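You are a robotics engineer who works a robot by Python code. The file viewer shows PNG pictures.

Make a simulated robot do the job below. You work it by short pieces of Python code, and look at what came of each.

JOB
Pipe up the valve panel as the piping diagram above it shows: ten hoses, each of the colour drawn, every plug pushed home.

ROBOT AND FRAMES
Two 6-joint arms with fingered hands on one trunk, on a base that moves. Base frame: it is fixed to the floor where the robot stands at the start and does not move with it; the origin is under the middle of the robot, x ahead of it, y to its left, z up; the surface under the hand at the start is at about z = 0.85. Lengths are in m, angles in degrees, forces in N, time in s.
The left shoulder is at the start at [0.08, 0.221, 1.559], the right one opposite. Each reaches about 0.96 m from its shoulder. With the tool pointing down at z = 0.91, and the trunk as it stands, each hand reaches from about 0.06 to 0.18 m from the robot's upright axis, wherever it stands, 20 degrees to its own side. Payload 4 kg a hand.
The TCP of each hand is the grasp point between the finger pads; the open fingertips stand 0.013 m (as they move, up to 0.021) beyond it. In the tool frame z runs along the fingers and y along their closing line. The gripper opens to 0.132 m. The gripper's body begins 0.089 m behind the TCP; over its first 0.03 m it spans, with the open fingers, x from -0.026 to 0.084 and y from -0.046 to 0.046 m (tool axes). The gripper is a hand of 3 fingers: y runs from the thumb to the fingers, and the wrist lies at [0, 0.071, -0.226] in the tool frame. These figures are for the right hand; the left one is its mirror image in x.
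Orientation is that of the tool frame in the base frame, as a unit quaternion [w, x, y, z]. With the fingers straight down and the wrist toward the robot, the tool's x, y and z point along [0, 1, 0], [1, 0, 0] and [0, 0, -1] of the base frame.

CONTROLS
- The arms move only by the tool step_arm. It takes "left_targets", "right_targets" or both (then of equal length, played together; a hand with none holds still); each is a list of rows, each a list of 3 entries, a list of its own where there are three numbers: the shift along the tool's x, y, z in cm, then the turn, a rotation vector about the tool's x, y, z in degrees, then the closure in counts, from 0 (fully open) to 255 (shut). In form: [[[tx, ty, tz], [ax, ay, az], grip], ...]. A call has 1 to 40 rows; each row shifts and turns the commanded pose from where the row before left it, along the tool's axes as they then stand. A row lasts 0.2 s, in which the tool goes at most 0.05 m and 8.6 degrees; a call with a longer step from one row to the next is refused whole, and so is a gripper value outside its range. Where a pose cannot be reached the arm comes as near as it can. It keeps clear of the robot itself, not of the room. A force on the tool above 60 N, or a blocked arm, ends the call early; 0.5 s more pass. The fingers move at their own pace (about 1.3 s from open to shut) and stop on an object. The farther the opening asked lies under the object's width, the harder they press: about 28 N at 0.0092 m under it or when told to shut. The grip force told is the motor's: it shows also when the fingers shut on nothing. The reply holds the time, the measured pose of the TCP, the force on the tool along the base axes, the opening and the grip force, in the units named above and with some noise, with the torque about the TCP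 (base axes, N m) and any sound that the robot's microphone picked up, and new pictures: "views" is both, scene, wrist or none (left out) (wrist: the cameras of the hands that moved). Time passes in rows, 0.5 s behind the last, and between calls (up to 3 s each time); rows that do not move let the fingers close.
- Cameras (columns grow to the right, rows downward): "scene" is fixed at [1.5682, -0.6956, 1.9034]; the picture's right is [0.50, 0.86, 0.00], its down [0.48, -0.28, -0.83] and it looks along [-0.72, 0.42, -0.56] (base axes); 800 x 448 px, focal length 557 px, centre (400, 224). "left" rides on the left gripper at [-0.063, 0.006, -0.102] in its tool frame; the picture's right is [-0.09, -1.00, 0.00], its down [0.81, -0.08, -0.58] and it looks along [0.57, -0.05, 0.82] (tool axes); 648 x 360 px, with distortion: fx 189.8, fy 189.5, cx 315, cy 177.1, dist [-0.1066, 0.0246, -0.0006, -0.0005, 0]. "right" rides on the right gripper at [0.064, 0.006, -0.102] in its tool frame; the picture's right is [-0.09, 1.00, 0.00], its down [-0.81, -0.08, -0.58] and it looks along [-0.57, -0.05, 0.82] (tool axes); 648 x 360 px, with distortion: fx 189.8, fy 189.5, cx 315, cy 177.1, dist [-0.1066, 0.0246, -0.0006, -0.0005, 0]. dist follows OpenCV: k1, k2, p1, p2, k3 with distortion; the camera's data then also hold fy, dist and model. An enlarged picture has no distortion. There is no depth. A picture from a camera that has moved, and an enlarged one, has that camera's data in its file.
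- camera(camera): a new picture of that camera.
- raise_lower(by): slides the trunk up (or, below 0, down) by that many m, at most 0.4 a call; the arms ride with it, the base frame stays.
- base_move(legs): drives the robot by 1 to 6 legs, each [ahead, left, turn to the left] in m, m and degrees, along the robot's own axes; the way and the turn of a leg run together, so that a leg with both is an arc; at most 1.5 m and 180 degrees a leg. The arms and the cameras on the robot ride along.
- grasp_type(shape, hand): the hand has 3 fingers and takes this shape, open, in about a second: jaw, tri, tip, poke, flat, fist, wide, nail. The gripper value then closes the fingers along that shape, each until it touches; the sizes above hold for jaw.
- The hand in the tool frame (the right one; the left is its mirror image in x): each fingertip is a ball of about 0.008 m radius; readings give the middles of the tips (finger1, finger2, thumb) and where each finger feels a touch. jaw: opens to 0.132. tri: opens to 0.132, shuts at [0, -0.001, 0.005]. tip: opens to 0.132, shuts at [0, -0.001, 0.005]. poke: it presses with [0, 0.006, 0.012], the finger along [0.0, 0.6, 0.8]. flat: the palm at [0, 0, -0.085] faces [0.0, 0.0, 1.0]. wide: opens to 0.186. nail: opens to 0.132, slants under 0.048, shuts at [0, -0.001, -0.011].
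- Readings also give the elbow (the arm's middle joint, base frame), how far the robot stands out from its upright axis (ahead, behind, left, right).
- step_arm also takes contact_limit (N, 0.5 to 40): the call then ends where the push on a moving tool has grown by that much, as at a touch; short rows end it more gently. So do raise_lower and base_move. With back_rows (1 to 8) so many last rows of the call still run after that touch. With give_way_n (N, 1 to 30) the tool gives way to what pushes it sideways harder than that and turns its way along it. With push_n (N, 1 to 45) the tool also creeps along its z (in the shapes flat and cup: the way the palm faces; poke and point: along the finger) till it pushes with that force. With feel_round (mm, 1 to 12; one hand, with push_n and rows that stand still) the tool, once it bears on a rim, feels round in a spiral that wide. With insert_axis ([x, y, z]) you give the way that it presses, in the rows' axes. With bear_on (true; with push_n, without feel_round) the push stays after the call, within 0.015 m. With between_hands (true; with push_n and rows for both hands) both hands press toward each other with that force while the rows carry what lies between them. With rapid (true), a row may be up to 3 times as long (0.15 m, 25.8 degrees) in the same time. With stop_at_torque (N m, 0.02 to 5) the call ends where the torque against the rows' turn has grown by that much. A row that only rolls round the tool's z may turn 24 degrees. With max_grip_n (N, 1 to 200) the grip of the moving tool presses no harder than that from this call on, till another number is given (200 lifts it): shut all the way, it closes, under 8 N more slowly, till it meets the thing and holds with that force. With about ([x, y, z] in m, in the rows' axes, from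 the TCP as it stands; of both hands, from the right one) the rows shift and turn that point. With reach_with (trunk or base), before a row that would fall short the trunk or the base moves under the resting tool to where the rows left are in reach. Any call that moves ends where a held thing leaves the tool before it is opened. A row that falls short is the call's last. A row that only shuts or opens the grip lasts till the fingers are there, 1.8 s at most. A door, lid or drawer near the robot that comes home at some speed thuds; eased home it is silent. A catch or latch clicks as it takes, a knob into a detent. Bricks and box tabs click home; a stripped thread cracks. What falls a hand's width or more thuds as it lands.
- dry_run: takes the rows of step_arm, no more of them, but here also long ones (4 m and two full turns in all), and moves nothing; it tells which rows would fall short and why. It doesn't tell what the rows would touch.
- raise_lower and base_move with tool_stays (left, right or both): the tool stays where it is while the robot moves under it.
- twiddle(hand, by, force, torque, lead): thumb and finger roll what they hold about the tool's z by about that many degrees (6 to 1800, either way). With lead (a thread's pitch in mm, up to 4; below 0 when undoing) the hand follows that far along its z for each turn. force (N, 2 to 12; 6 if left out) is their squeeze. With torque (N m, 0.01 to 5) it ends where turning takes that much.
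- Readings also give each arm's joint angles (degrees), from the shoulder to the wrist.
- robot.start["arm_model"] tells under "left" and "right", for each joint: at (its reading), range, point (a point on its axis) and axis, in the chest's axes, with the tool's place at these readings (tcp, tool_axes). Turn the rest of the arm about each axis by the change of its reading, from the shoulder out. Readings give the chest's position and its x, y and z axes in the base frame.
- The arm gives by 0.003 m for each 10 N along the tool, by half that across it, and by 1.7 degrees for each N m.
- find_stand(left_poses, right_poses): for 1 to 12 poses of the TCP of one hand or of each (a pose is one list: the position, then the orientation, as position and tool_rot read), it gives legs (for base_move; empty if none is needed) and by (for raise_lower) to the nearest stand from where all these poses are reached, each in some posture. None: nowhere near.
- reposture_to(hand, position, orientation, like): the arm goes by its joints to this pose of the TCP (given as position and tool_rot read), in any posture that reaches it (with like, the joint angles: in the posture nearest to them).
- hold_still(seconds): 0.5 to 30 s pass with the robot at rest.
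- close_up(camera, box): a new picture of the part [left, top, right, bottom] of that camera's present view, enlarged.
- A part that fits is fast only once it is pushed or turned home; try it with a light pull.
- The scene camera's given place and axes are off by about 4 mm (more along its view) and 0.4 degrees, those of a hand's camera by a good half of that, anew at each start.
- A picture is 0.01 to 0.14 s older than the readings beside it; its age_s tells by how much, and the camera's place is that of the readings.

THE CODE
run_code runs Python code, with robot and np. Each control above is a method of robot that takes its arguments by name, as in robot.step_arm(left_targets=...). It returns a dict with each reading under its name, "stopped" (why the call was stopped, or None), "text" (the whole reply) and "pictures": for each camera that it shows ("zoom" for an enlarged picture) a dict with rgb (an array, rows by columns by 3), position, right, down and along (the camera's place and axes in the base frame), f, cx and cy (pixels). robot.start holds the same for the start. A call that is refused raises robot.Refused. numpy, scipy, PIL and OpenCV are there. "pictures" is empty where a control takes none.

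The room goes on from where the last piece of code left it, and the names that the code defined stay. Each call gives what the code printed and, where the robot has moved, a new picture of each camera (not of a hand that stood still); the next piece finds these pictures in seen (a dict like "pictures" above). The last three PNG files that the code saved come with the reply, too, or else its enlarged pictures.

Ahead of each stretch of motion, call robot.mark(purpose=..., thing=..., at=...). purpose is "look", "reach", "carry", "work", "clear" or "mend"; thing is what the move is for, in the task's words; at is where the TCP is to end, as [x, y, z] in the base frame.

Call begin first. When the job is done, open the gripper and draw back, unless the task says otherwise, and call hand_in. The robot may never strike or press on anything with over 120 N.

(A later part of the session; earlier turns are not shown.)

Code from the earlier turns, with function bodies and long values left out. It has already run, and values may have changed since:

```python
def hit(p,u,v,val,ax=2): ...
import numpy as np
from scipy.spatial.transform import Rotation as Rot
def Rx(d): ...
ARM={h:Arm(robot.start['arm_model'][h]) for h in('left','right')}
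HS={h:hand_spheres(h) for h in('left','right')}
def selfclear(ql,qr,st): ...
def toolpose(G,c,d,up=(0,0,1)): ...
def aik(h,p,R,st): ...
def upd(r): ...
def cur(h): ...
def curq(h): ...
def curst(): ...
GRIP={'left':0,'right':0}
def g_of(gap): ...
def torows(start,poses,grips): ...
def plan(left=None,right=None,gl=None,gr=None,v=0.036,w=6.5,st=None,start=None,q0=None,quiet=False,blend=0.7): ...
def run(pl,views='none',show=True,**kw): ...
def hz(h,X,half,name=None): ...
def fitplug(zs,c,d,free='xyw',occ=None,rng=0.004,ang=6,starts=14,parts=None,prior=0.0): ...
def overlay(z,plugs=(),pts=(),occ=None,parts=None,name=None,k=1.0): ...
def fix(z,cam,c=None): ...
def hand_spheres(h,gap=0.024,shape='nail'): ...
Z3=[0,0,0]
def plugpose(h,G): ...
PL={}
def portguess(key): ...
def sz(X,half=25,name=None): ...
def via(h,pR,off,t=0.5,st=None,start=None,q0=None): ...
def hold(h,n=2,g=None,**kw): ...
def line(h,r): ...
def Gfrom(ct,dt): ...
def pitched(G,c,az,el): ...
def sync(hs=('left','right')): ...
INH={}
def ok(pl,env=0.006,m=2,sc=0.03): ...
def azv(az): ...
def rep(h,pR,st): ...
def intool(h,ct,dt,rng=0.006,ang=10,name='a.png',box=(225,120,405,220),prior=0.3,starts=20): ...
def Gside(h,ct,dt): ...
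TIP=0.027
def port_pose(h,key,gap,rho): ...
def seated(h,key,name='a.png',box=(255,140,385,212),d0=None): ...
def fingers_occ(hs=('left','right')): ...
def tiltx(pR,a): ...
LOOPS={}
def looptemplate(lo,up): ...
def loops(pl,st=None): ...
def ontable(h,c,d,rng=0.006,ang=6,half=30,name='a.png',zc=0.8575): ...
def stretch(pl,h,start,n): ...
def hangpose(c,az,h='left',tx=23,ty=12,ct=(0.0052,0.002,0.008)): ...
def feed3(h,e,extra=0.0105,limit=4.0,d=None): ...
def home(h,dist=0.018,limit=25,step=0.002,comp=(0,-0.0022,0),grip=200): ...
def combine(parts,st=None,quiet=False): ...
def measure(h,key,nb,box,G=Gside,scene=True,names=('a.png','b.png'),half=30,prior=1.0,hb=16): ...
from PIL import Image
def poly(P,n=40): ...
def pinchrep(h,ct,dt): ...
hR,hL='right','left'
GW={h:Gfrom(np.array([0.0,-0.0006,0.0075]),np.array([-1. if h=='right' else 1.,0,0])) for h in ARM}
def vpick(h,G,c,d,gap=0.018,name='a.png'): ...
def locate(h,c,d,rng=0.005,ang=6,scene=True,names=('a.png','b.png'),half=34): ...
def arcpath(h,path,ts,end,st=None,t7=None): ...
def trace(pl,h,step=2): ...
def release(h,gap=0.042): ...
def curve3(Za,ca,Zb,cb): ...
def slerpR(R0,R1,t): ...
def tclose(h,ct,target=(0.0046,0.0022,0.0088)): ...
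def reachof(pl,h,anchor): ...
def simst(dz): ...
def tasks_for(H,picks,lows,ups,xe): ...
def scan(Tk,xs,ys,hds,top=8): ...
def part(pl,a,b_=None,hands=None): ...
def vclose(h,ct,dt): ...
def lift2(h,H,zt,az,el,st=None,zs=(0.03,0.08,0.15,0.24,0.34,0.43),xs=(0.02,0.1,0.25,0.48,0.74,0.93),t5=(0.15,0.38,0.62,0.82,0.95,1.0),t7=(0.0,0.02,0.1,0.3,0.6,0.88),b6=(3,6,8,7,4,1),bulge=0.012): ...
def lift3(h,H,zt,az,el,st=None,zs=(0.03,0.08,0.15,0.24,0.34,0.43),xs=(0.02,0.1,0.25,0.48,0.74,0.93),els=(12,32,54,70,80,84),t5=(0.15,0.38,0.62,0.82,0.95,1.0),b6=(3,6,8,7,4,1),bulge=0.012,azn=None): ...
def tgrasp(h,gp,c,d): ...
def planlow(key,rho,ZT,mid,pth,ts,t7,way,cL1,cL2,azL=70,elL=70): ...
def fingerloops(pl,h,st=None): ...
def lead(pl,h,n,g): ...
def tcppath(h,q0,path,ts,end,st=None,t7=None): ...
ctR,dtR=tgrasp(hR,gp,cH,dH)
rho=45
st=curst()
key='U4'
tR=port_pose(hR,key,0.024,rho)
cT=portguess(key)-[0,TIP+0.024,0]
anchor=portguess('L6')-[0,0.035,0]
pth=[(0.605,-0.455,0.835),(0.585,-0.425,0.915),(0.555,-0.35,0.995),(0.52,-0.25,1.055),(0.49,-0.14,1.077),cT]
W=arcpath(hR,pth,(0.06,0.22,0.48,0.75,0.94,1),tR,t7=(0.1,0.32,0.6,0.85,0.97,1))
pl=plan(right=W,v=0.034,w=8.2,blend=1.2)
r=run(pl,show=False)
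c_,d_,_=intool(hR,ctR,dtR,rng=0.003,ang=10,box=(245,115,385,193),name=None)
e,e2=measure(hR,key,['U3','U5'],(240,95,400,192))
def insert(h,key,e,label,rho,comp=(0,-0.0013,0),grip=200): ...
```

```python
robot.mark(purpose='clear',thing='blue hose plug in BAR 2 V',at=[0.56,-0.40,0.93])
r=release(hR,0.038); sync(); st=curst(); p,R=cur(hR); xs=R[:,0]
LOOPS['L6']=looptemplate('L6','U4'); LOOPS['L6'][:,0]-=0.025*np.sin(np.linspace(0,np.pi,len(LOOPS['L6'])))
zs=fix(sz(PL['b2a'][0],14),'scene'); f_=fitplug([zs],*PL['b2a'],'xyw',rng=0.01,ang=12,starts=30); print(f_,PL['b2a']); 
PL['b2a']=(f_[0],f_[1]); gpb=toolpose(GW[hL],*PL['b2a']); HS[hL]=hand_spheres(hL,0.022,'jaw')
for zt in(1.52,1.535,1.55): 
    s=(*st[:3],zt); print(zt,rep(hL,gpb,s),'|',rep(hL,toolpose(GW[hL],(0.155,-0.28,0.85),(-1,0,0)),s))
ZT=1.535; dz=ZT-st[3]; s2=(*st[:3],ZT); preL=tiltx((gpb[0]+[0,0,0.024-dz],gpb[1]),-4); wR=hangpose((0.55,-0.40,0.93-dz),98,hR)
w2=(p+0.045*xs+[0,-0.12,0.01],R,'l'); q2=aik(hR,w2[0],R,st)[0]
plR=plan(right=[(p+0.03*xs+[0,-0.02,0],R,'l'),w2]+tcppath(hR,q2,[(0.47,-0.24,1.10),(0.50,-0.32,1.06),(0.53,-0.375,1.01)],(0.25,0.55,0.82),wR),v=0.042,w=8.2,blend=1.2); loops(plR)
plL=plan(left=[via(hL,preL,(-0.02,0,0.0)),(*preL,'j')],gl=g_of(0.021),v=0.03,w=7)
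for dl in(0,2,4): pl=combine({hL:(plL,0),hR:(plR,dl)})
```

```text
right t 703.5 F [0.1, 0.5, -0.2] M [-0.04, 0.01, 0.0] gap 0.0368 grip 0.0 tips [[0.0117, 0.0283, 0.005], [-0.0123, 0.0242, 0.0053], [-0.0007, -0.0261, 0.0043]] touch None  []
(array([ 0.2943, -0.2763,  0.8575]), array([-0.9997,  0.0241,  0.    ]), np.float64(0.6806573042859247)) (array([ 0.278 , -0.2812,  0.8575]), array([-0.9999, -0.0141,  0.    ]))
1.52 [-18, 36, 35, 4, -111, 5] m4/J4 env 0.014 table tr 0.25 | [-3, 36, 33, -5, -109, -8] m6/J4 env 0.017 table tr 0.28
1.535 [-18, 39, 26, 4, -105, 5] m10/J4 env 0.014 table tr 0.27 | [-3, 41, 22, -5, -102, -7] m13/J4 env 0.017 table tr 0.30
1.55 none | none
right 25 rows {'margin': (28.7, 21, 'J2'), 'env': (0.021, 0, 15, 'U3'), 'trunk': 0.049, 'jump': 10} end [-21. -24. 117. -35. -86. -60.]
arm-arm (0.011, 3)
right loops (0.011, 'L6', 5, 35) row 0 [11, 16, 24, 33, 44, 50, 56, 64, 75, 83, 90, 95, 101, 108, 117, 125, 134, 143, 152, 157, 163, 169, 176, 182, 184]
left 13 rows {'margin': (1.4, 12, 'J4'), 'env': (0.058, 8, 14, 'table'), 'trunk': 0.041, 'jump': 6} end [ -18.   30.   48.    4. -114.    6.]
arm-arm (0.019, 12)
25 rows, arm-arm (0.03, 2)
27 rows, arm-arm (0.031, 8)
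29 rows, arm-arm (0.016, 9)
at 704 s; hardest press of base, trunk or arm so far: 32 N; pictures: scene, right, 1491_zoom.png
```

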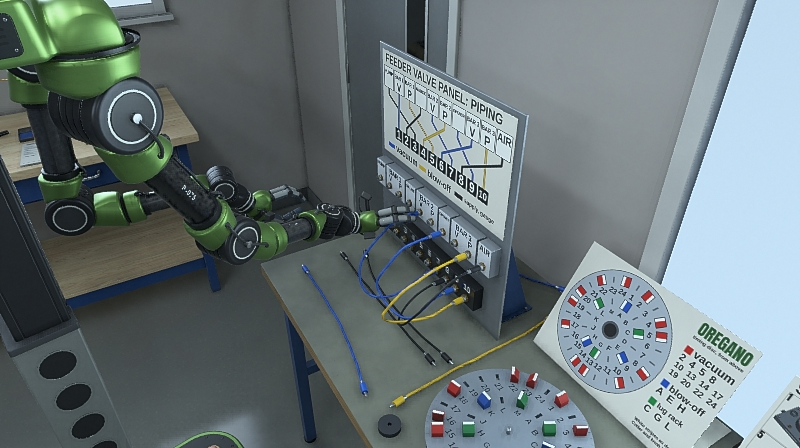

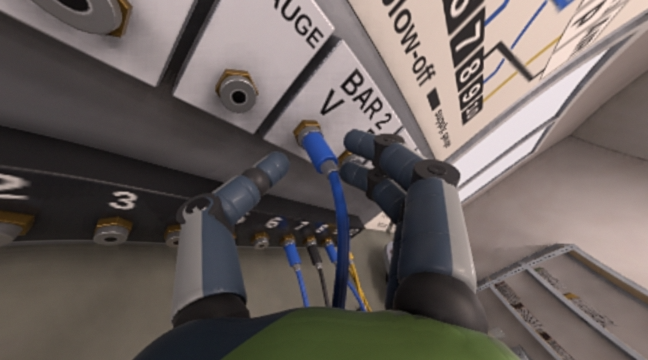

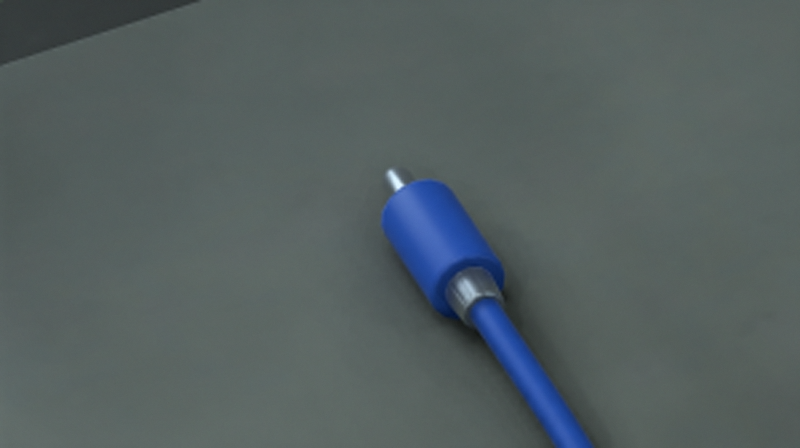

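```python
PL['b2a']=(np.array([0.291,-0.279,0.8575]),azv(179)); gpb=toolpose(GW[hL],*PL['b2a']); preL=tiltx((gpb[0]+[0,0,0.024-dz],gpb[1]),-4)
w2=(p+[-0.005,-0.12,0.05],R,'l'); q2=aik(hR,w2[0],R,st)[0]
plR=plan(right=[(p+[-0.012,-0.022,0.024],R,'l'),w2]+tcppath(hR,q2,[(0.495,-0.24,1.105),(0.515,-0.32,1.06),(0.535,-0.375,1.01)],(0.25,0.55,0.82),wR),v=0.042,w=8.2,blend=1.2); loops(plR)
plL=plan(left=[via(hL,preL,(-0.03,0,0.0)),(*preL,'j')],gl=g_of(0.021),v=0.03,w=7)
for dl in(0,4,8,12): pl=combine({hL:(plL,dl),hR:(plR,0)})
```

```text
right 25 rows {'margin': (28.5, 21, 'J2'), 'env': (0.022, 0, 14, 'U4'), 'trunk': 0.048, 'jump': 11} end [-21. -24. 117. -35. -86. -60.]
arm-arm (0.032, 3)
right loops (0.006, 'L6', 14, 40) row 1 [12, 6, 14, 28, 44, 51, 58, 66, 77, 86, 93, 98, 104, 111, 120, 129, 138, 146, 152, 157, 163, 169, 176, 182, 184]
left 13 rows {'margin': (0.9, 12, 'J4'), 'env': (0.059, 8, 14, 'table'), 'trunk': 0.041, 'jump': 5} end [ -17.   29.   49.    4. -114.    6.]
arm-arm (0.022, 12)
25 rows, arm-arm (0.048, 2)
25 rows, arm-arm (0.032, 3)
25 rows, arm-arm (0.032, 3)
25 rows, arm-arm (0.032, 3)
at 704 s; hardest press of base, trunk or arm so far: 32 N; pictures: none, as the robot has not moved
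```

```python
preL=tiltx((gpb[0]+[0,0,0.024-dz],gpb[1]),-6.5)
plL=plan(left=[via(hL,preL,(-0.03,0,0.0)),(*preL,'j')],gl=g_of(0.021),v=0.03,w=7); pl=combine({hL:(plL,0),hR:(plR,0)}); ok(pl,m=1)
robot.mark(purpose='reach',thing='next blue hose, near plug',at=gpb[0].tolist())
r=run(pl,show=False); line(hR,r); line(hL,r)
r=upd(robot.raise_lower(by=ZT-curst()[3])); sync()
c3,d3=ontable(hL,*PL['b2a'],half=34,name='a.png',rng=0.006,ang=6)
ZS1=sz((0.56,-0.11,0.99),52,'b.png')
ZR1=robot.close_up(camera=hR,box=[230,200,430,312])['pictures']['zoom']; Image.fromarray((255*(ZR1['rgb']/255.)**0.7).astype(np.uint8)).save('c.png')
```

```text
left 12 rows {'margin': (1.5, 11, 'J4'), 'env': (0.064, 7, 14, 'table'), 'trunk': 0.041, 'jump': 6} end [ -17.   27.   54.    3. -114.    6.]
arm-arm (0.023, 11)
25 rows, arm-arm (0.049, 2)
right t 709.1 F [-0.1, 0.3, -0.4] M [0.02, -0.02, 0.02] gap 0.0371 grip 0.1 tips [[0.012, 0.0276, 0.0059], [-0.0122, 0.0275, 0.0052], [0.0002, -0.0271, 0.004]] touch None  []
left t 709.1 F [0.1, 0.1, 0.1] M [0.0, 0.01, 0.05] gap 0.0227 grip 0.0 tips [[-0.0112, 0.0192, 0.0046], [0.0122, 0.0183, 0.005], [0.0001, -0.0198, 0.0039]] touch None  []
plug [ 0.2913 -0.2774  0.8575] [-0.9999  0.0143  0.    ] 0.61 | free z [ 0.2901 -0.2772  0.8547] 0.67
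at 710 s; hardest press of base, trunk or arm so far: 32 N; pictures: scene, right, left, a.png, b.png, c.png
```

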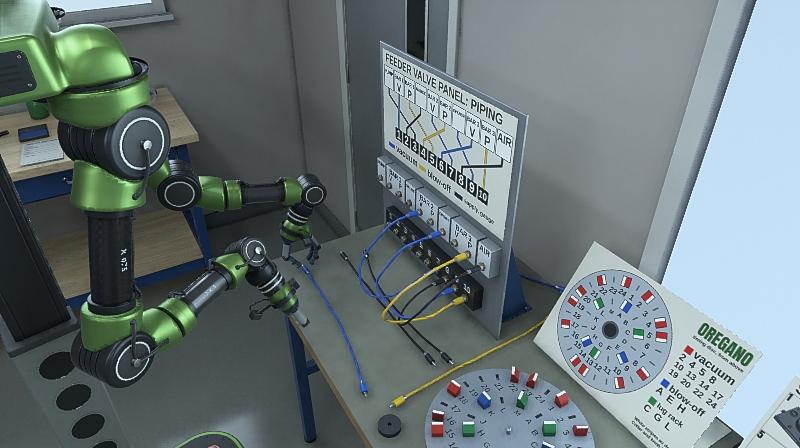

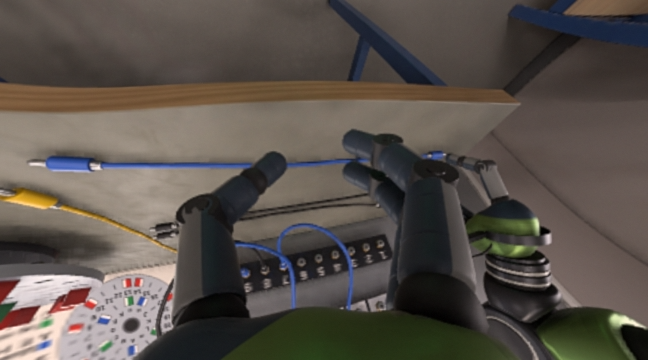

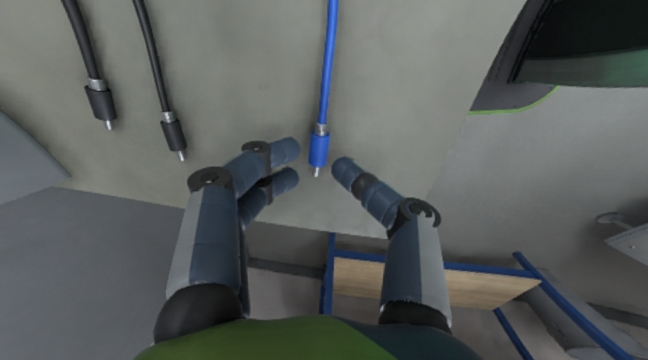

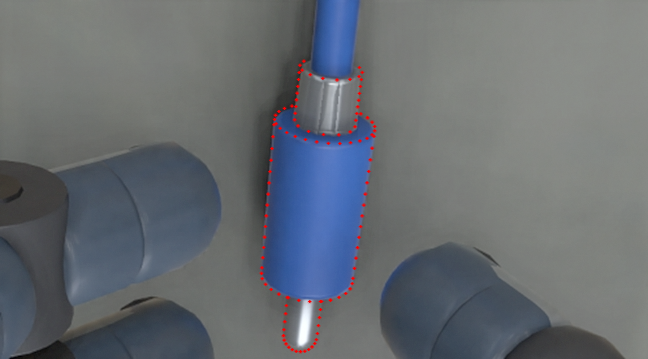

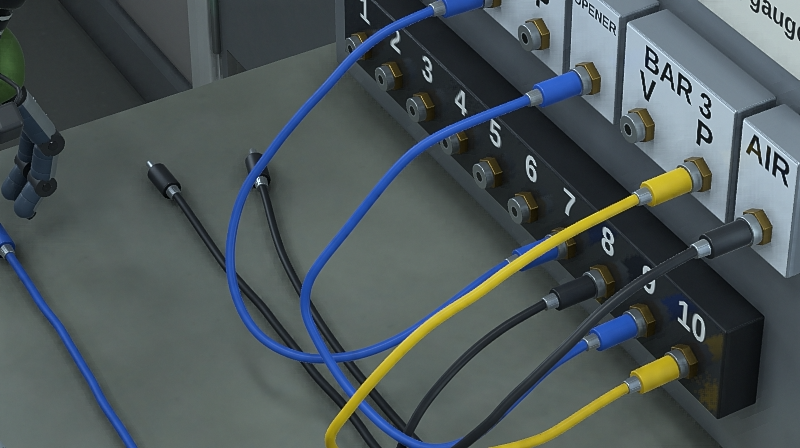

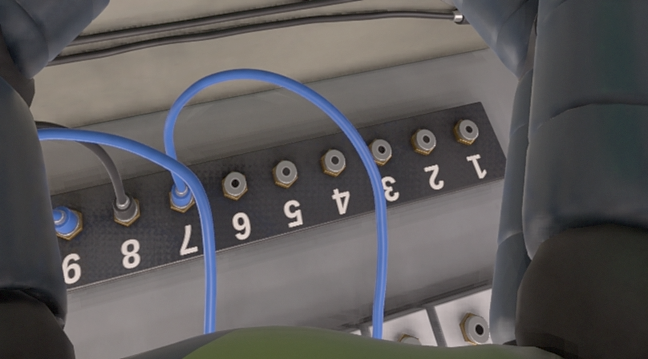

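```python
Zs=fix(ZS1,'scene'); Zr=fix(ZR1,hR)
cv_=curve3(Zr,[(170,150),(175,110),(205,82),(245,74),(290,87),(330,110),(362,150),(379,195),(382,250),(379,320)],Zs,[(510,262),(465,295),(420,328),(375,350),(330,358),(290,352),(255,332),(235,290),(231,250),(245,200),(280,140),(330,80),(375,38),(432,10)]); print(np.round(cv_,3))
cw_=curve3(Zr,[(60,134),(110,139),(160,160),(195,182),(208,230),(210,310)],Zs,[(440,447),(400,438),(365,412),(335,370),(312,325),(308,290),(335,240),(385,185),(430,142),(480,118),(528,100)]); print(np.round(cw_,3))
Pl=fix(robot.camera(camera=hL)['pictures'][hL],hL); print([hit(Pl,u,v,0.85,2).round(4) for u,v in((250,222),(310,229),(380,235))])
PL['b2a']=(c3,d3); ct,dt,_=vpick(hL,GW[hL],c3+[-0.0004,0,0],d3); pinchrep(hL,ct,dt)
```

```text
[[ 0.58  -0.091  0.918  0.   ]
 [ 0.575 -0.173  0.916  0.   ]
 [ 0.555 -0.173  0.903  0.   ]
 [ 0.534 -0.191  0.909  0.   ]
 [ 0.511 -0.195  0.922  0.   ]
 [ 0.491 -0.19   0.938  0.   ]
 [ 0.474 -0.175  0.96   0.   ]
 [ 0.464 -0.152  0.982  0.   ]
 [ 0.466 -0.13   1.009  0.   ]
 [ 0.468 -0.091  1.044  0.   ]]
[[ 0.637 -0.174  0.917  0.   ]
 [ 0.611 -0.178  0.926  0.   ]
 [ 0.586 -0.18   0.943  0.   ]
 [ 0.57  -0.177  0.957  0.   ]
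 [ 0.566 -0.166  0.979  0.   ]
 [ 0.57  -0.139  1.014  0.   ]]
[array([ 0.1827, -0.2044,  0.85  ]), array([ 0.1864, -0.2759,  0.85  ]), array([ 0.1916, -0.3548,  0.85  ])]
left t 712.4 F [-0.6, -0.2, 1.4] M [-0.03, 0.0, 0.01] gap 0.0183 grip 0.1 tips [[-0.013, 0.0165, 0.005], [0.0121, 0.0161, 0.0044], [-0.0011, -0.017, 0.0042]] touch [None, None, [-0.0031, -0.0186, 0.015]] stopped in row 8 (left hand): the force on the tool changed by as much []
[0.8588 0.8596 0.8598] tcp off [-0.  1. -1.]
left in tool [-0.1 -1.2  8.3] dir [0.999 0.004 0.046] score 0.72
f1 axial -13.0 radial [ 0.1 17.7 -2.7] 17.9
f2 axial 12.1 radial [ 0.1 17.2 -4.5] 17.8
th axial -1.2 radial [  0.2 -15.8  -4. ] 16.3
at 712 s; hardest press of base, trunk or arm so far: 32 N; pictures: scene, left, a.png
```

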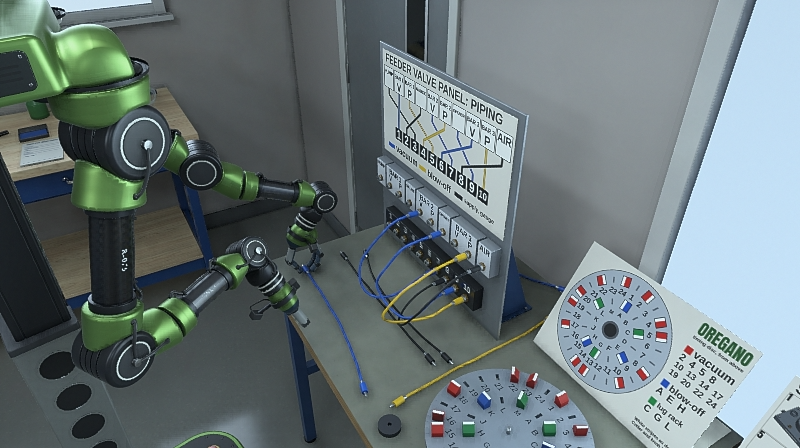

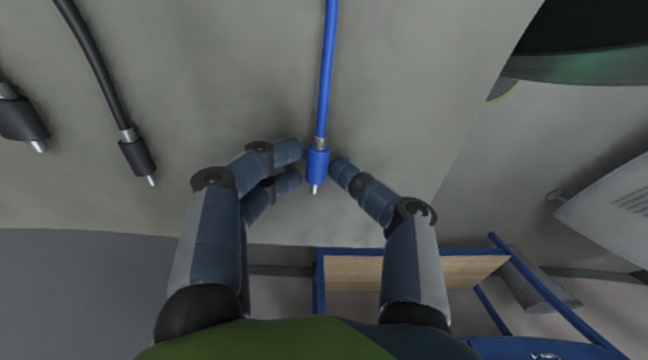

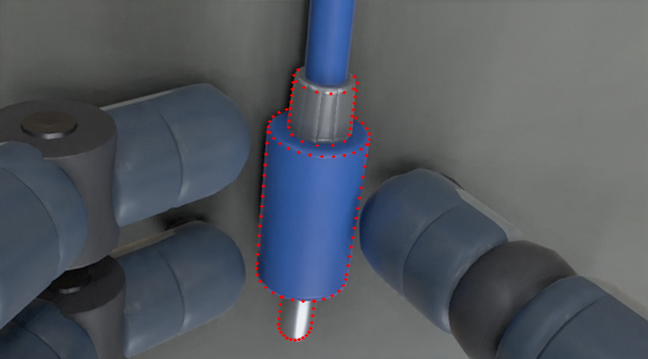

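```python
LOOPS['L6']=poly([(0.577,-0.005,0.934),(0.578,-0.04,0.932)]+[tuple(c[:3]) for c in cv_[[0,2,3,4,5,6,7,8,9]]]+[(0.483,-0.04,1.074),(0.483,-0.005,1.074)],70)
LOOPS['L8']=poly([(0.665,-0.005,0.934),(0.667,-0.04,0.934),(0.68,-0.10,0.925),(0.672,-0.151,0.912)]+[tuple(c[:3]) for c in cw_]+[(0.582,-0.09,1.056),(0.595,-0.04,1.074),(0.595,-0.005,1.074)],70)
r=hold(hL,2,push_n=3); r=hold(hL,1,255,push_n=3,max_grip_n=7); line(hL,r); sync((hL,)); p,R=cur(hL); HS[hL]=hand_spheres(hL,0.011,'jaw')
xE=0.156; R2=Rot.from_rotvec(np.array([0,-1.,0])*np.radians(6)).as_matrix()@R; print(R2[:,0])
W=[(p+[-0.012,0,0.004],R,'l'),(np.array([0.20,p[1],p[2]+0.005]),R,'l'),(np.array([xE+0.004,p[1],p[2]+0.003]),R,'l'),(np.array([xE,p[1],p[2]-0.006]),R2,'l')]
pl=plan(left=W,v=0.022,w=4,blend=0.6); print([np.round(p_,3).tolist() for p_,_ in pl['poses'][hL]]); assert pl['rep'][hL]['margin'][0]>2
robot.mark(purpose='carry',thing='blue hose: its plug to the table edge for a deeper grip',at=W[-1][0].tolist())
r=run(pl,show=False); line(hL,r); sync((hL,))
c_,d_,_=intool(hL,ct,dt,rng=0.002,ang=5,box=(250,120,390,198),name='a.png'); pinchrep(hL,c_,d_); z=sz((0.18,-0.277,0.86),20,'b.png')
```

```text
left t 714.3 F [0.3, 0.3, 0.7] M [0.0, -0.01, -0.01] gap 0.0126 grip 6.8 tips [[-0.0121, 0.0135, 0.0056], [0.0122, 0.0127, 0.0056], [-0.0006, -0.0133, 0.0036]] touch [[-0.0113, 0.0079, 0.0048], [0.0106, 0.0073, 0.006], [0.0004, -0.0069, 0.0043]]  []
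[-0.9949  0.0167 -0.0991]
left 10 rows {'margin': (-999, 9, 'reach'), 'env': (0.014, 0, 7, 'table'), 'trunk': 0.268, 'jump': 5} end [  -5.   39.   27.   -5. -106.   -7.]
arm-arm (0.186, 0)
[[0.286, -0.275, 0.865], [0.271, -0.275, 0.867], [0.251, -0.275, 0.868], [0.23, -0.275, 0.868], [0.209, -0.275, 0.868], [0.189, -0.275, 0.868], [0.169, -0.275, 0.867], [0.159, -0.275, 0.863], [0.157, -0.275, 0.859], [0.156, -0.275, 0.857]]
Traceback (most recent call last):
  File "code389", line 6, in <module>
    pl=plan(left=W,v=0.022,w=4,blend=0.6); print([np.round(p_,3).tolist() for p_,_ in pl['poses'][hL]]); assert pl['rep'][hL]['margin'][0]>2
                                                                                                                ^^^^^^^^^^^^^^^^^^^^^^^^^^^^
AssertionError
at 714 s; hardest press of base, trunk or arm so far: 32 N; pictures: scene, left
```

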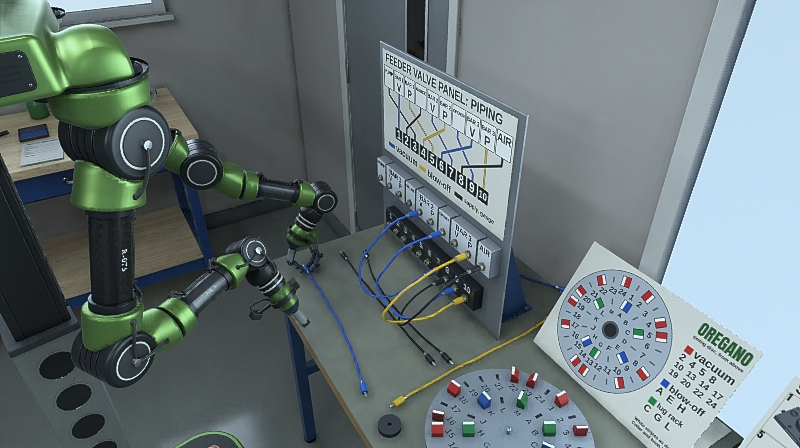

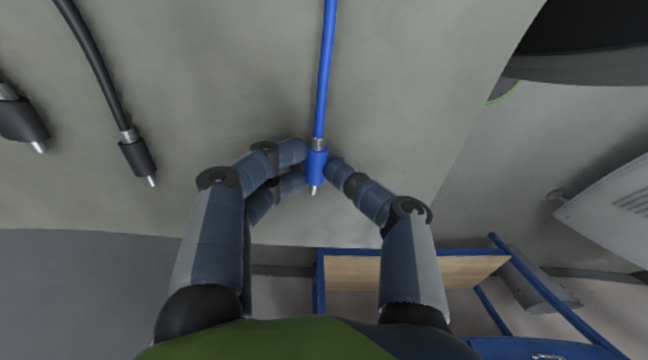

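```python
R3=R2@Rx(-7); y1_=p[1]-0.015
W=[(p+[-0.012,0,0.004],R,'l'),(np.array([0.20,p[1]-0.01,p[2]+0.006]),R@Rx(-3),'l'),(np.array([xE+0.004,y1_,p[2]+0.004]),R@Rx(-6),'l'),(np.array([xE,y1_,p[2]-0.006]),R3,'l')]
pl=plan(left=W,v=0.022,w=4,blend=0.6); print([np.round(p_,3).tolist() for p_,_ in pl['poses'][hL]]); assert pl['rep'][hL]['margin'][0]>2
robot.mark(purpose='carry',thing='blue hose: its plug to the table edge for a deeper grip',at=W[-1][0].tolist())
r=run(pl,show=False); line(hL,r); sync((hL,))
c_,d_,_=intool(hL,ct,dt,rng=0.002,ang=5,box=(250,120,390,198),name='a.png'); pinchrep(hL,c_,d_); z=sz((0.18,-0.29,0.86),20,'b.png')
```

```text
left 10 rows {'margin': (3.9, 5, 'J4'), 'env': (0.014, 0, 7, 'table'), 'trunk': 0.229, 'jump': 5} end [  -0.   27.   47.   -2. -107.  -13.]
arm-arm (0.186, 0)
[[0.286, -0.275, 0.865], [0.271, -0.277, 0.867], [0.25, -0.279, 0.868], [0.23, -0.282, 0.869], [0.209, -0.284, 0.869], [0.189, -0.287, 0.869], [0.169, -0.289, 0.868], [0.159, -0.29, 0.864], [0.157, -0.29, 0.859], [0.156, -0.29, 0.857]]
left t 716.9 F [0.3, 0.4, 0.2] M [0.0, 0.01, 0.02] gap 0.0127 grip 7.2 tips [[-0.0117, 0.0123, 0.0047], [0.0122, 0.0142, 0.0035], [0.0007, -0.0136, 0.0027]] touch [[-0.0114, 0.0072, 0.0046], [0.0106, 0.0067, 0.0038], [0.0003, -0.0067, 0.0038]]  []
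left in tool [ 0.9 -0.4  8.8] dir [ 1.    -0.013  0.012] score 0.59
f1 axial -12.8 radial [ 0.2 12.5 -4. ] 13.1
f2 axial 11.0 radial [ 0.3 14.7 -5.5] 15.7
th axial -0.1 radial [ -0.1 -13.2  -6.1] 14.6
at 717 s; hardest press of base, trunk or arm so far: 32 N; pictures: scene, left, a.png, b.png
```

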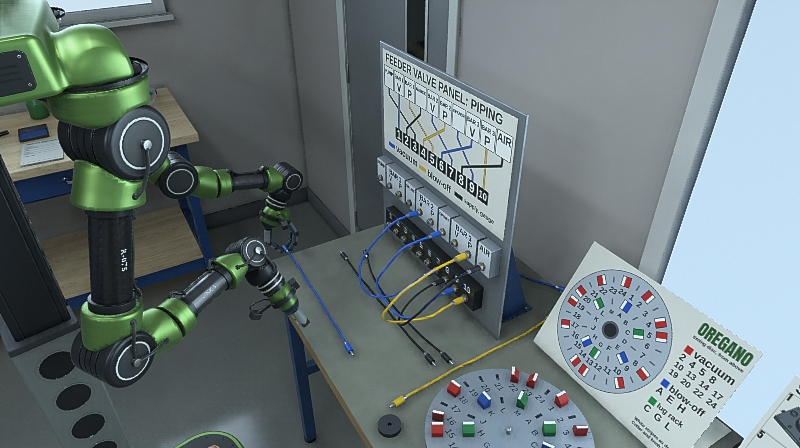

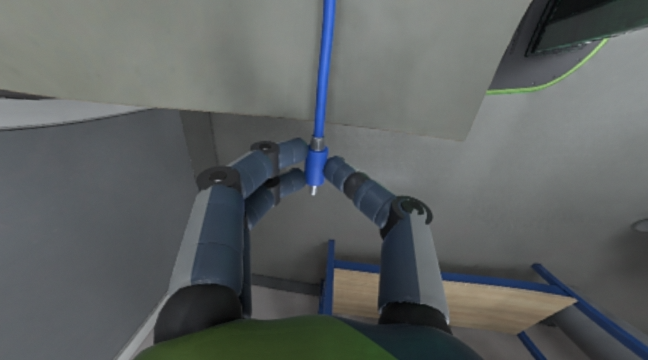

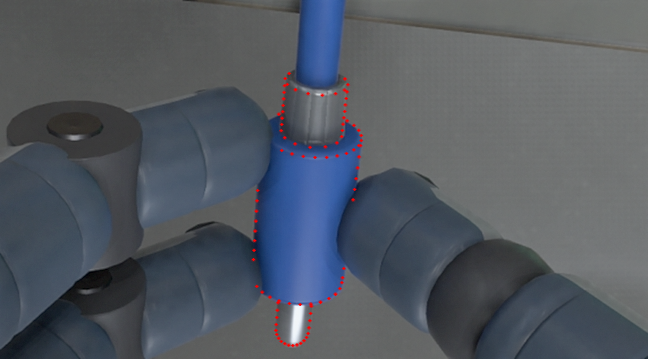

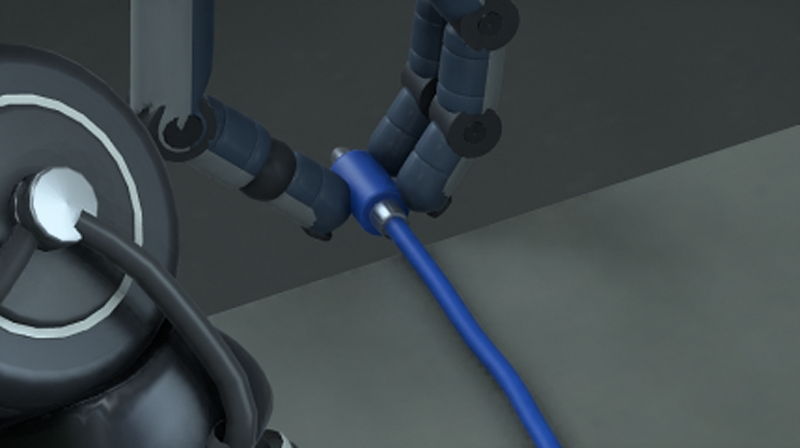

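```python
robot.mark(purpose='reach',thing='blue hose plug, deeper grip',at=(cur(hL)[0]-[0,0,0.006]).tolist())
GRIP[hL]=g_of(0.021); r=upd(robot.step_arm(left_targets=[[Z3,Z3,GRIP[hL]],[[0,0,0.5],Z3,GRIP[hL]]])); line(hL,r); sync((hL,))
c_,d_,_=intool(hL,(0.0005,-0.0004,0.007),(1,0,0.08),rng=0.005,ang=10,box=(250,120,390,198),name='a.png'); pinchrep(hL,c_,d_)
p,R=cur(hL); zs=fix(sz(p,14),'scene'); zq=fix(hz(hL,p,34),hL); occ=fingers_occ((hL,))
cj,dj,sj=fitplug([zq,zs],p+R@c_,R@d_,'xyzwp',occ=occ,rng=0.002,ang=3,starts=15); print('joint in tool',(R.T@(cj-p)*1e3).round(1),(R.T@dj).round(3),sj); overlay(zs,[(cj,dj)],occ=occ,name='b.png')
```

```text
left t 718.4 F [0.5, 0.3, -0.3] M [0.0, -0.03, -0.04] gap 0.0214 grip 0.1 tips [[-0.0121, 0.0187, 0.0051], [0.013, 0.0187, 0.005], [0.0, -0.0193, 0.0049]] touch None  []
left in tool [1.1 0.1 6. ] dir [ 0.997 -0.004  0.079] score 0.7
f1 axial -13.3 radial [ 0.1 18.5  0.2] 18.5
f2 axial 11.7 radial [ 0.2 18.6 -1.9] 18.7
th axial -1.1 radial [ -0.  -19.4  -1. ] 19.5
joint in tool [-2.8  0.4  0.3] [ 0.992 -0.009  0.123] 0.4894737667935323
at 718 s; hardest press of base, trunk or arm so far: 32 N; pictures: scene, left, a.png, b.png
```

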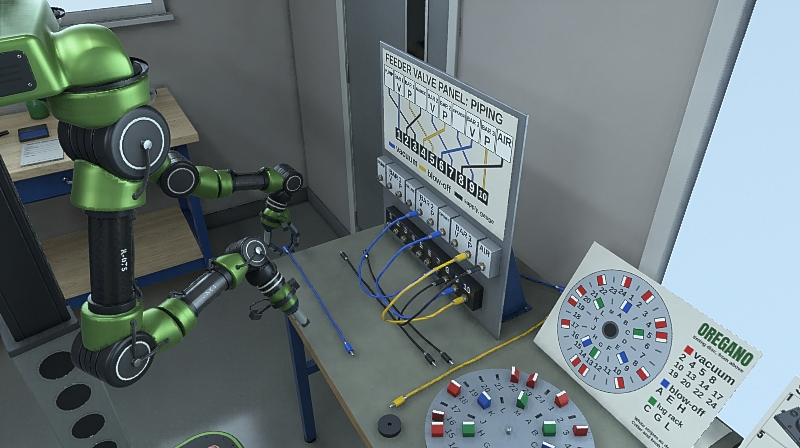

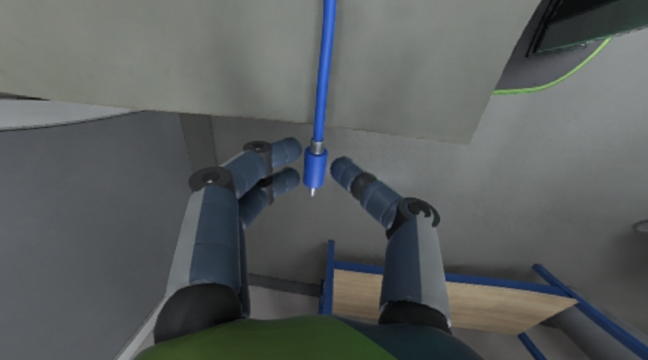

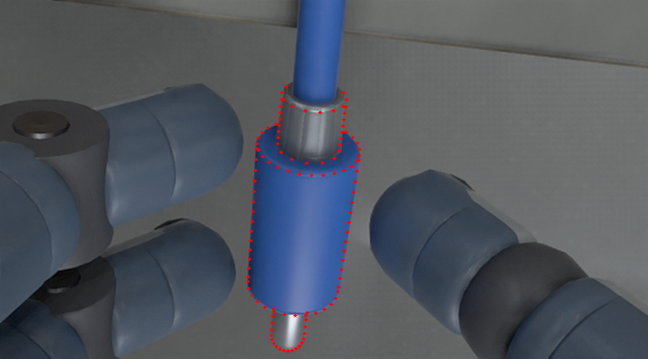

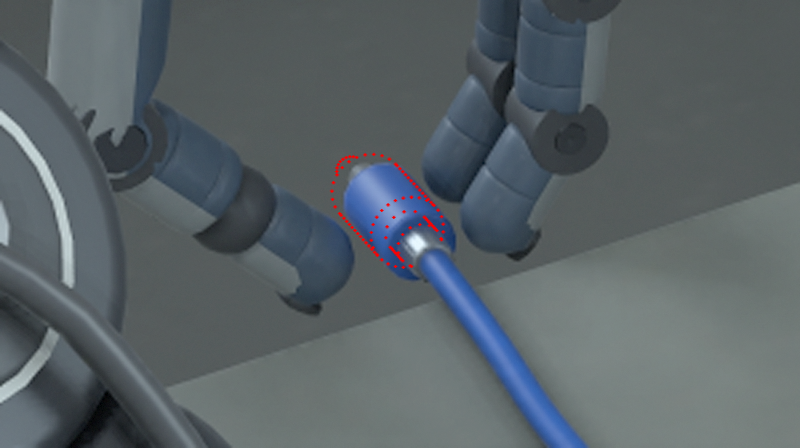

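```python
GRIP[hL]=255; r=upd(robot.step_arm(left_targets=[[[0.03,0.03,0.02],[0,-2.5,0],g_of(0.016)],[Z3,Z3,255]],max_grip_n=10)); line(hL,r); sync()
ct,dt,_=intool(hL,(0.0008,-0.0004,0.0058),(1,0,0.03),rng=0.002,ang=5,box=(250,120,390,198),name='a.png'); pinchrep(hL,ct,dt)
INH[hL]=Gfrom(ct-np.array([0.0008,0,0.0014]),dt); HS[hL]=hand_spheres(hL,0.011,'jaw'); st=curst(); print(plugpose(hL,INH[hL])[:2])
H=(0.42,-0.32)
for az in(70,82): print(rep(hL,pitched(INH[hL],(*H,1.37),az,80),st))
print([rep(hR,hangpose((H[0],H[1]-0.012,0.88),az,hR),st) for az in(85,100)])
pl=plan(left=lift3(hL,H,1.345,78,80,xs=(0.04,0.14,0.32,0.55,0.78,0.95)),v=0.036,w=7.5,blend=1.2); trace(pl,hL,3); print([int(1e3*selfclear(q,curq(hR),st)) for q in pl['QQ'][hL]])
```

```text
left t 719.8 F [-0.4, -0.5, -0.3] M [-0.01, -0.01, -0.03] gap 0.0129 grip 10.3 tips [[-0.0123, 0.0123, 0.0051], [0.0127, 0.0128, 0.0047], [-0.0004, -0.0137, 0.0023]] touch [[-0.0113, 0.0071, 0.0037], [0.0123, 0.0074, 0.0039], [-0.0003, -0.0073, 0.0043]]  []
left in tool [ 0.7 -0.7  7.1] dir [0.999 0.002 0.049] score 0.61
f1 axial -13.0 radial [ 0.  13.  -1.4] 13.1
f2 axial 11.9 radial [ 0.1 13.4 -3. ] 13.8
th axial -1.3 radial [  0.3 -13.   -4.8] 13.9
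(array([ 0.1568, -0.2915,  0.8485]), array([-0.9812,  0.0251, -0.1913]))
[-52, -2, 143, -64, -77, -59] m4/J2 env 0.364 panel tr 0.05
[-59, 3, 137, -79, -88, -55] m10/J2 env 0.367 panel tr 0.04
['[-35, 0, 88, -34, -96, -35] m18/J4 env 0.034 table tr 0.06', '[-33, -3, 91, -35, -87, -49] m28/J4 env 0.034 table tr 0.05']
left 24 rows {'margin': (7.9, 1, 'J4'), 'env': (0.016, 0, 7, 'table'), 'trunk': 0.045, 'jump': 9} end [-57.  -2. 137. -75. -83. -51.]
arm-arm (0.029, 15)
0 [ 0.157 -0.291  0.85 ] d [-0.99  0.03 -0.17] hose side [-0.99  0.02 -0.12] [0, 26, 48, -1, -107, -14]
3 [ 0.166 -0.291  0.874] d [-0.99  0.05  0.12] hose side [-0.99  0.03  0.16] [-8, 13, 72, -11, -104, -4]
6 [ 0.186 -0.29   0.914] d [-0.91  0.07  0.41] hose side [-0.89  0.04  0.45] [-19, 4, 85, -26, -99, 5]
9 [ 0.22  -0.29   0.967] d [-0.75  0.11  0.66] hose side [-0.73  0.07  0.68] [-31, -2, 92, -43, -95, 10]
12 [ 0.266 -0.293  1.036] d [-0.53  0.15  0.84] hose side [-0.52  0.11  0.85] [-40, -7, 100, -59, -92, 7]
15 [ 0.323 -0.298  1.124] d [-0.31  0.19  0.93] hose side [-0.3   0.14  0.94] [-48, -10, 111, -71, -88, -6]
18 [ 0.375 -0.307  1.214] d [-0.13  0.21  0.97] hose side [-0.14  0.16  0.98] [-53, -9, 123, -75, -86, -25]
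21 [ 0.413 -0.317  1.311] d [-0.    0.19  0.98] hose side [-0.01  0.14  0.99] [-57, -4, 133, -75, -84, -44]
23 [ 0.42  -0.32   1.345] d [0.04 0.17 0.98] hose side [0.02 0.12 0.99] [-57, -2, 137, -75, -83, -51]
[239, 231, 227, 227, 219, 208, 184, 158, 131, 107, 86, 68, 52, 40, 32, 29, 30, 39, 52, 71, 94, 118, 135, 140]
at 720 s; hardest press of base, trunk or arm so far: 32 N; pictures: scene, left, a.png
```

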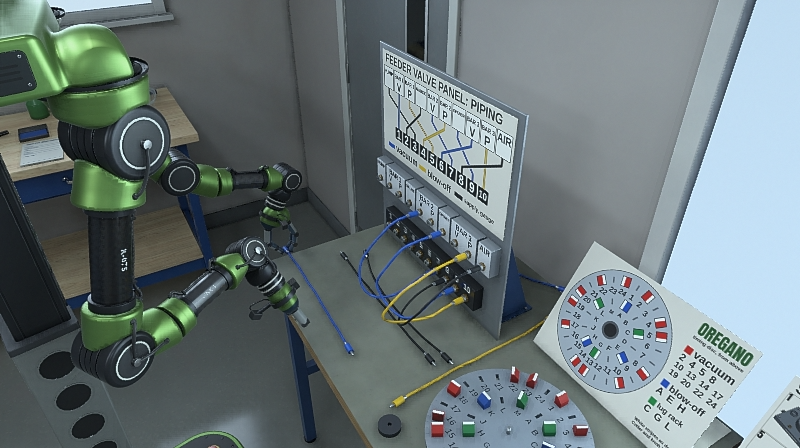

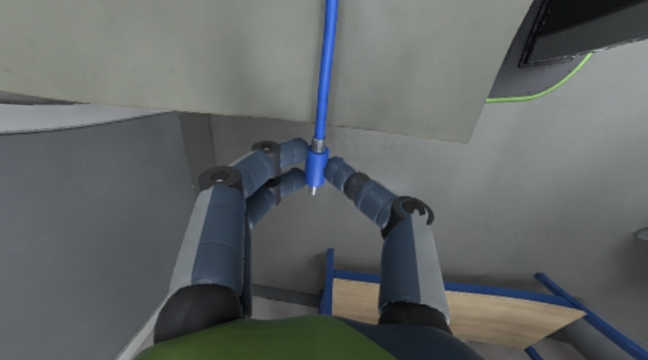

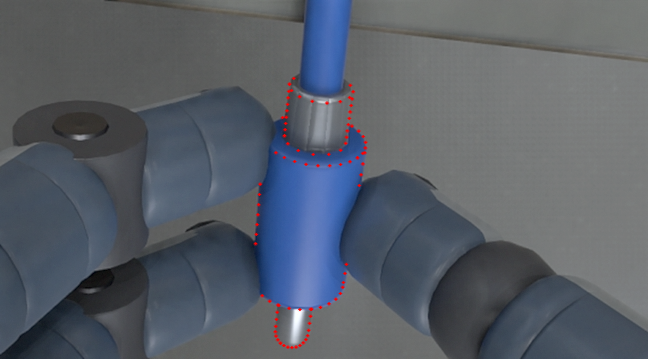

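```python
pl=plan(left=lift3(hL,H,1.345,82,80,xs=(0.02,0.08,0.2,0.42,0.7,0.93)),v=0.036,w=7.5,blend=1.2); ok(pl,m=2)
robot.mark(purpose='carry',thing='blue hose: lift it by one plug so that the other hangs free',at=pl['end'][hL][0].tolist())
r=run(pl,show=False); line(hL,r); sync()
c_,d_,_=intool(hL,ct,dt,rng=0.003,ang=8,box=(250,120,390,198),name='a.png')
z=sz((0.44,-0.32,0.9),45,'b.png')
```

```text
left 24 rows {'margin': (7.9, 1, 'J4'), 'env': (0.016, 0, 7, 'table'), 'trunk': 0.043, 'jump': 9} end [-59.  -0. 135. -79. -87. -50.]
arm-arm (0.033, 16)
left t 725.4 F [0.3, -0.2, 0.1] M [0.0, 0.02, -0.02] gap 0.0122 grip 9.4 tips [[-0.0123, 0.0123, 0.0051], [0.0127, 0.0128, 0.0047], [-0.0004, -0.0137, 0.0023]] touch [[-0.0112, 0.0071, 0.004], [0.0125, 0.0066, 0.0043], [0.0001, -0.007, 0.0036]]  []
left in tool [ 1.5 -1.1  9. ] dir [ 0.999 -0.002  0.044] score 0.69
at 729 s; hardest press of base, trunk or arm so far: 32 N; pictures: scene, left, a.png, b.png
```

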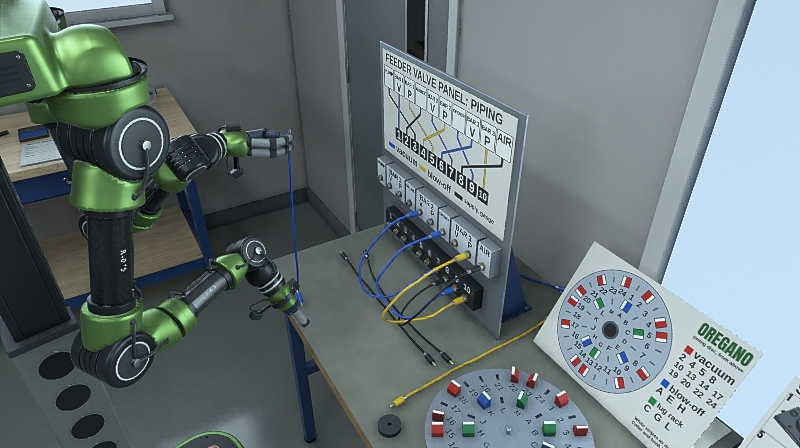

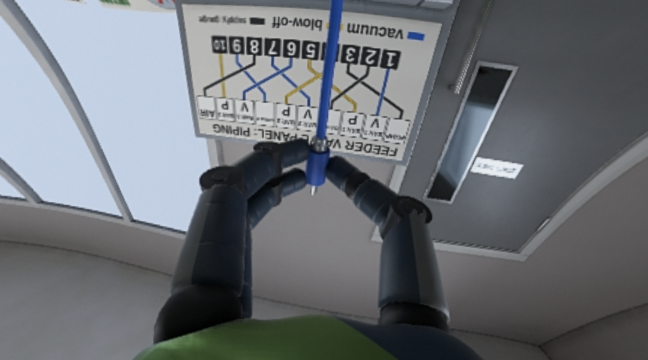

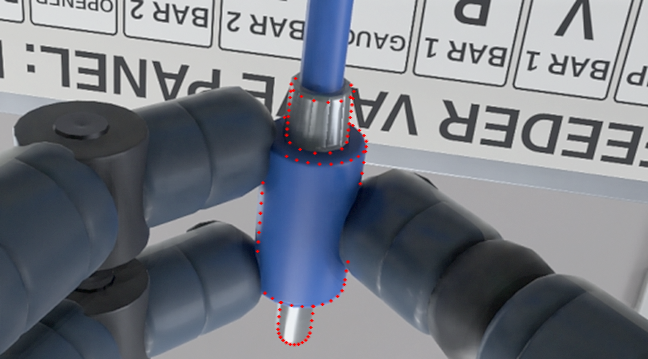

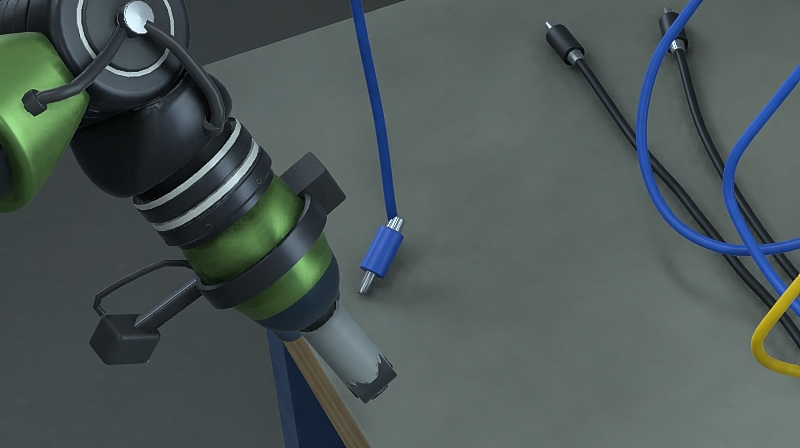

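```python
def hangapproach(az=92,zt=1.3705,label='blue hose, hanging plug',off=(-0.001,-0.013),n=11):
    p,R=cur(hL); c,d,_=plugpose(hL,INH[hL]); print(c,d)
    cB=np.array([c[0]+off[0],c[1]+off[1],zt-0.4905]); gp=hangpose(cB,az,hR); pre=(gp[0]+0.044*gp[1][:,0]-0.022*gp[1][:,2],gp[1],'l'); HS[hR]=hand_spheres(hR,0.036,'jaw')
    pl=plan(left=[(p+[0,0,zt-c[2]],R,'l')],right=[pre],v=0.02,w=3); ok(pl); loops(pl)
    rows={h:torows(cur(h),stretch(pl,h,cur(h),n),[GRIP[hL] if h==hL else g_of(0.034)]*n) for h in ARM}
    robot.mark(purpose='reach',thing=label,at=gp[0].tolist())
    r=run(dict(rows=rows),show=False); line(hR,r); sync()
    B2=(cB,)
    for k in range(2): B1,B2=locate(hR,B2[0],(0,0,-1),rng=0.01,ang=8,half=32)
    return B1,B2
B1,B2=hangapproach()
```

```text
[ 0.4194 -0.3193  1.3454] [0.0198 0.1721 0.9849]
left 9 rows {'margin': (10.0, 8, 'J2'), 'env': (0.366, 8, 14, 'panel'), 'trunk': 0.043, 'jump': 1} end [-58.   3. 137. -78. -88. -55.]
right 9 rows {'margin': (19.4, 8, 'J4'), 'env': (0.037, 8, 14, 'table'), 'trunk': 0.05, 'jump': 4} end [-39.  -7.  96. -35. -96. -37.]
arm-arm (0.12, 3)
left loops (0.363, 'L6', 7, 57) row 0 [363, 365, 368, 371, 374, 377, 379, 382, 382]
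right loops (0.176, 'L6', 14, 29) row 4 [186, 182, 180, 178, 176, 176, 177, 178, 178]
right t 732.4 F [0.2, 0.1, 0.0] M [-0.01, 0.01, 0.02] gap 0.0343 grip 0.2 tips [[0.012, 0.0246, 0.005], [-0.0117, 0.0252, 0.005], [-0.0003, -0.026, 0.0037]] touch None  []
hand  [ 0.4175 -0.3314  0.8798] [-0.011  0.026 -1.   ] 0.7
joint [ 0.4175 -0.3308  0.8792] [-0.007  0.005 -1.   ] 0.66
hand  [ 0.4175 -0.3312  0.8797] [-0.01   0.023 -1.   ] 0.69
joint [ 0.4175 -0.3308  0.8792] [-0.005  0.005 -1.   ] 0.66
at 733 s; hardest press of base, trunk or arm so far: 32 N; pictures: scene, right, left, b.png, a.png
```

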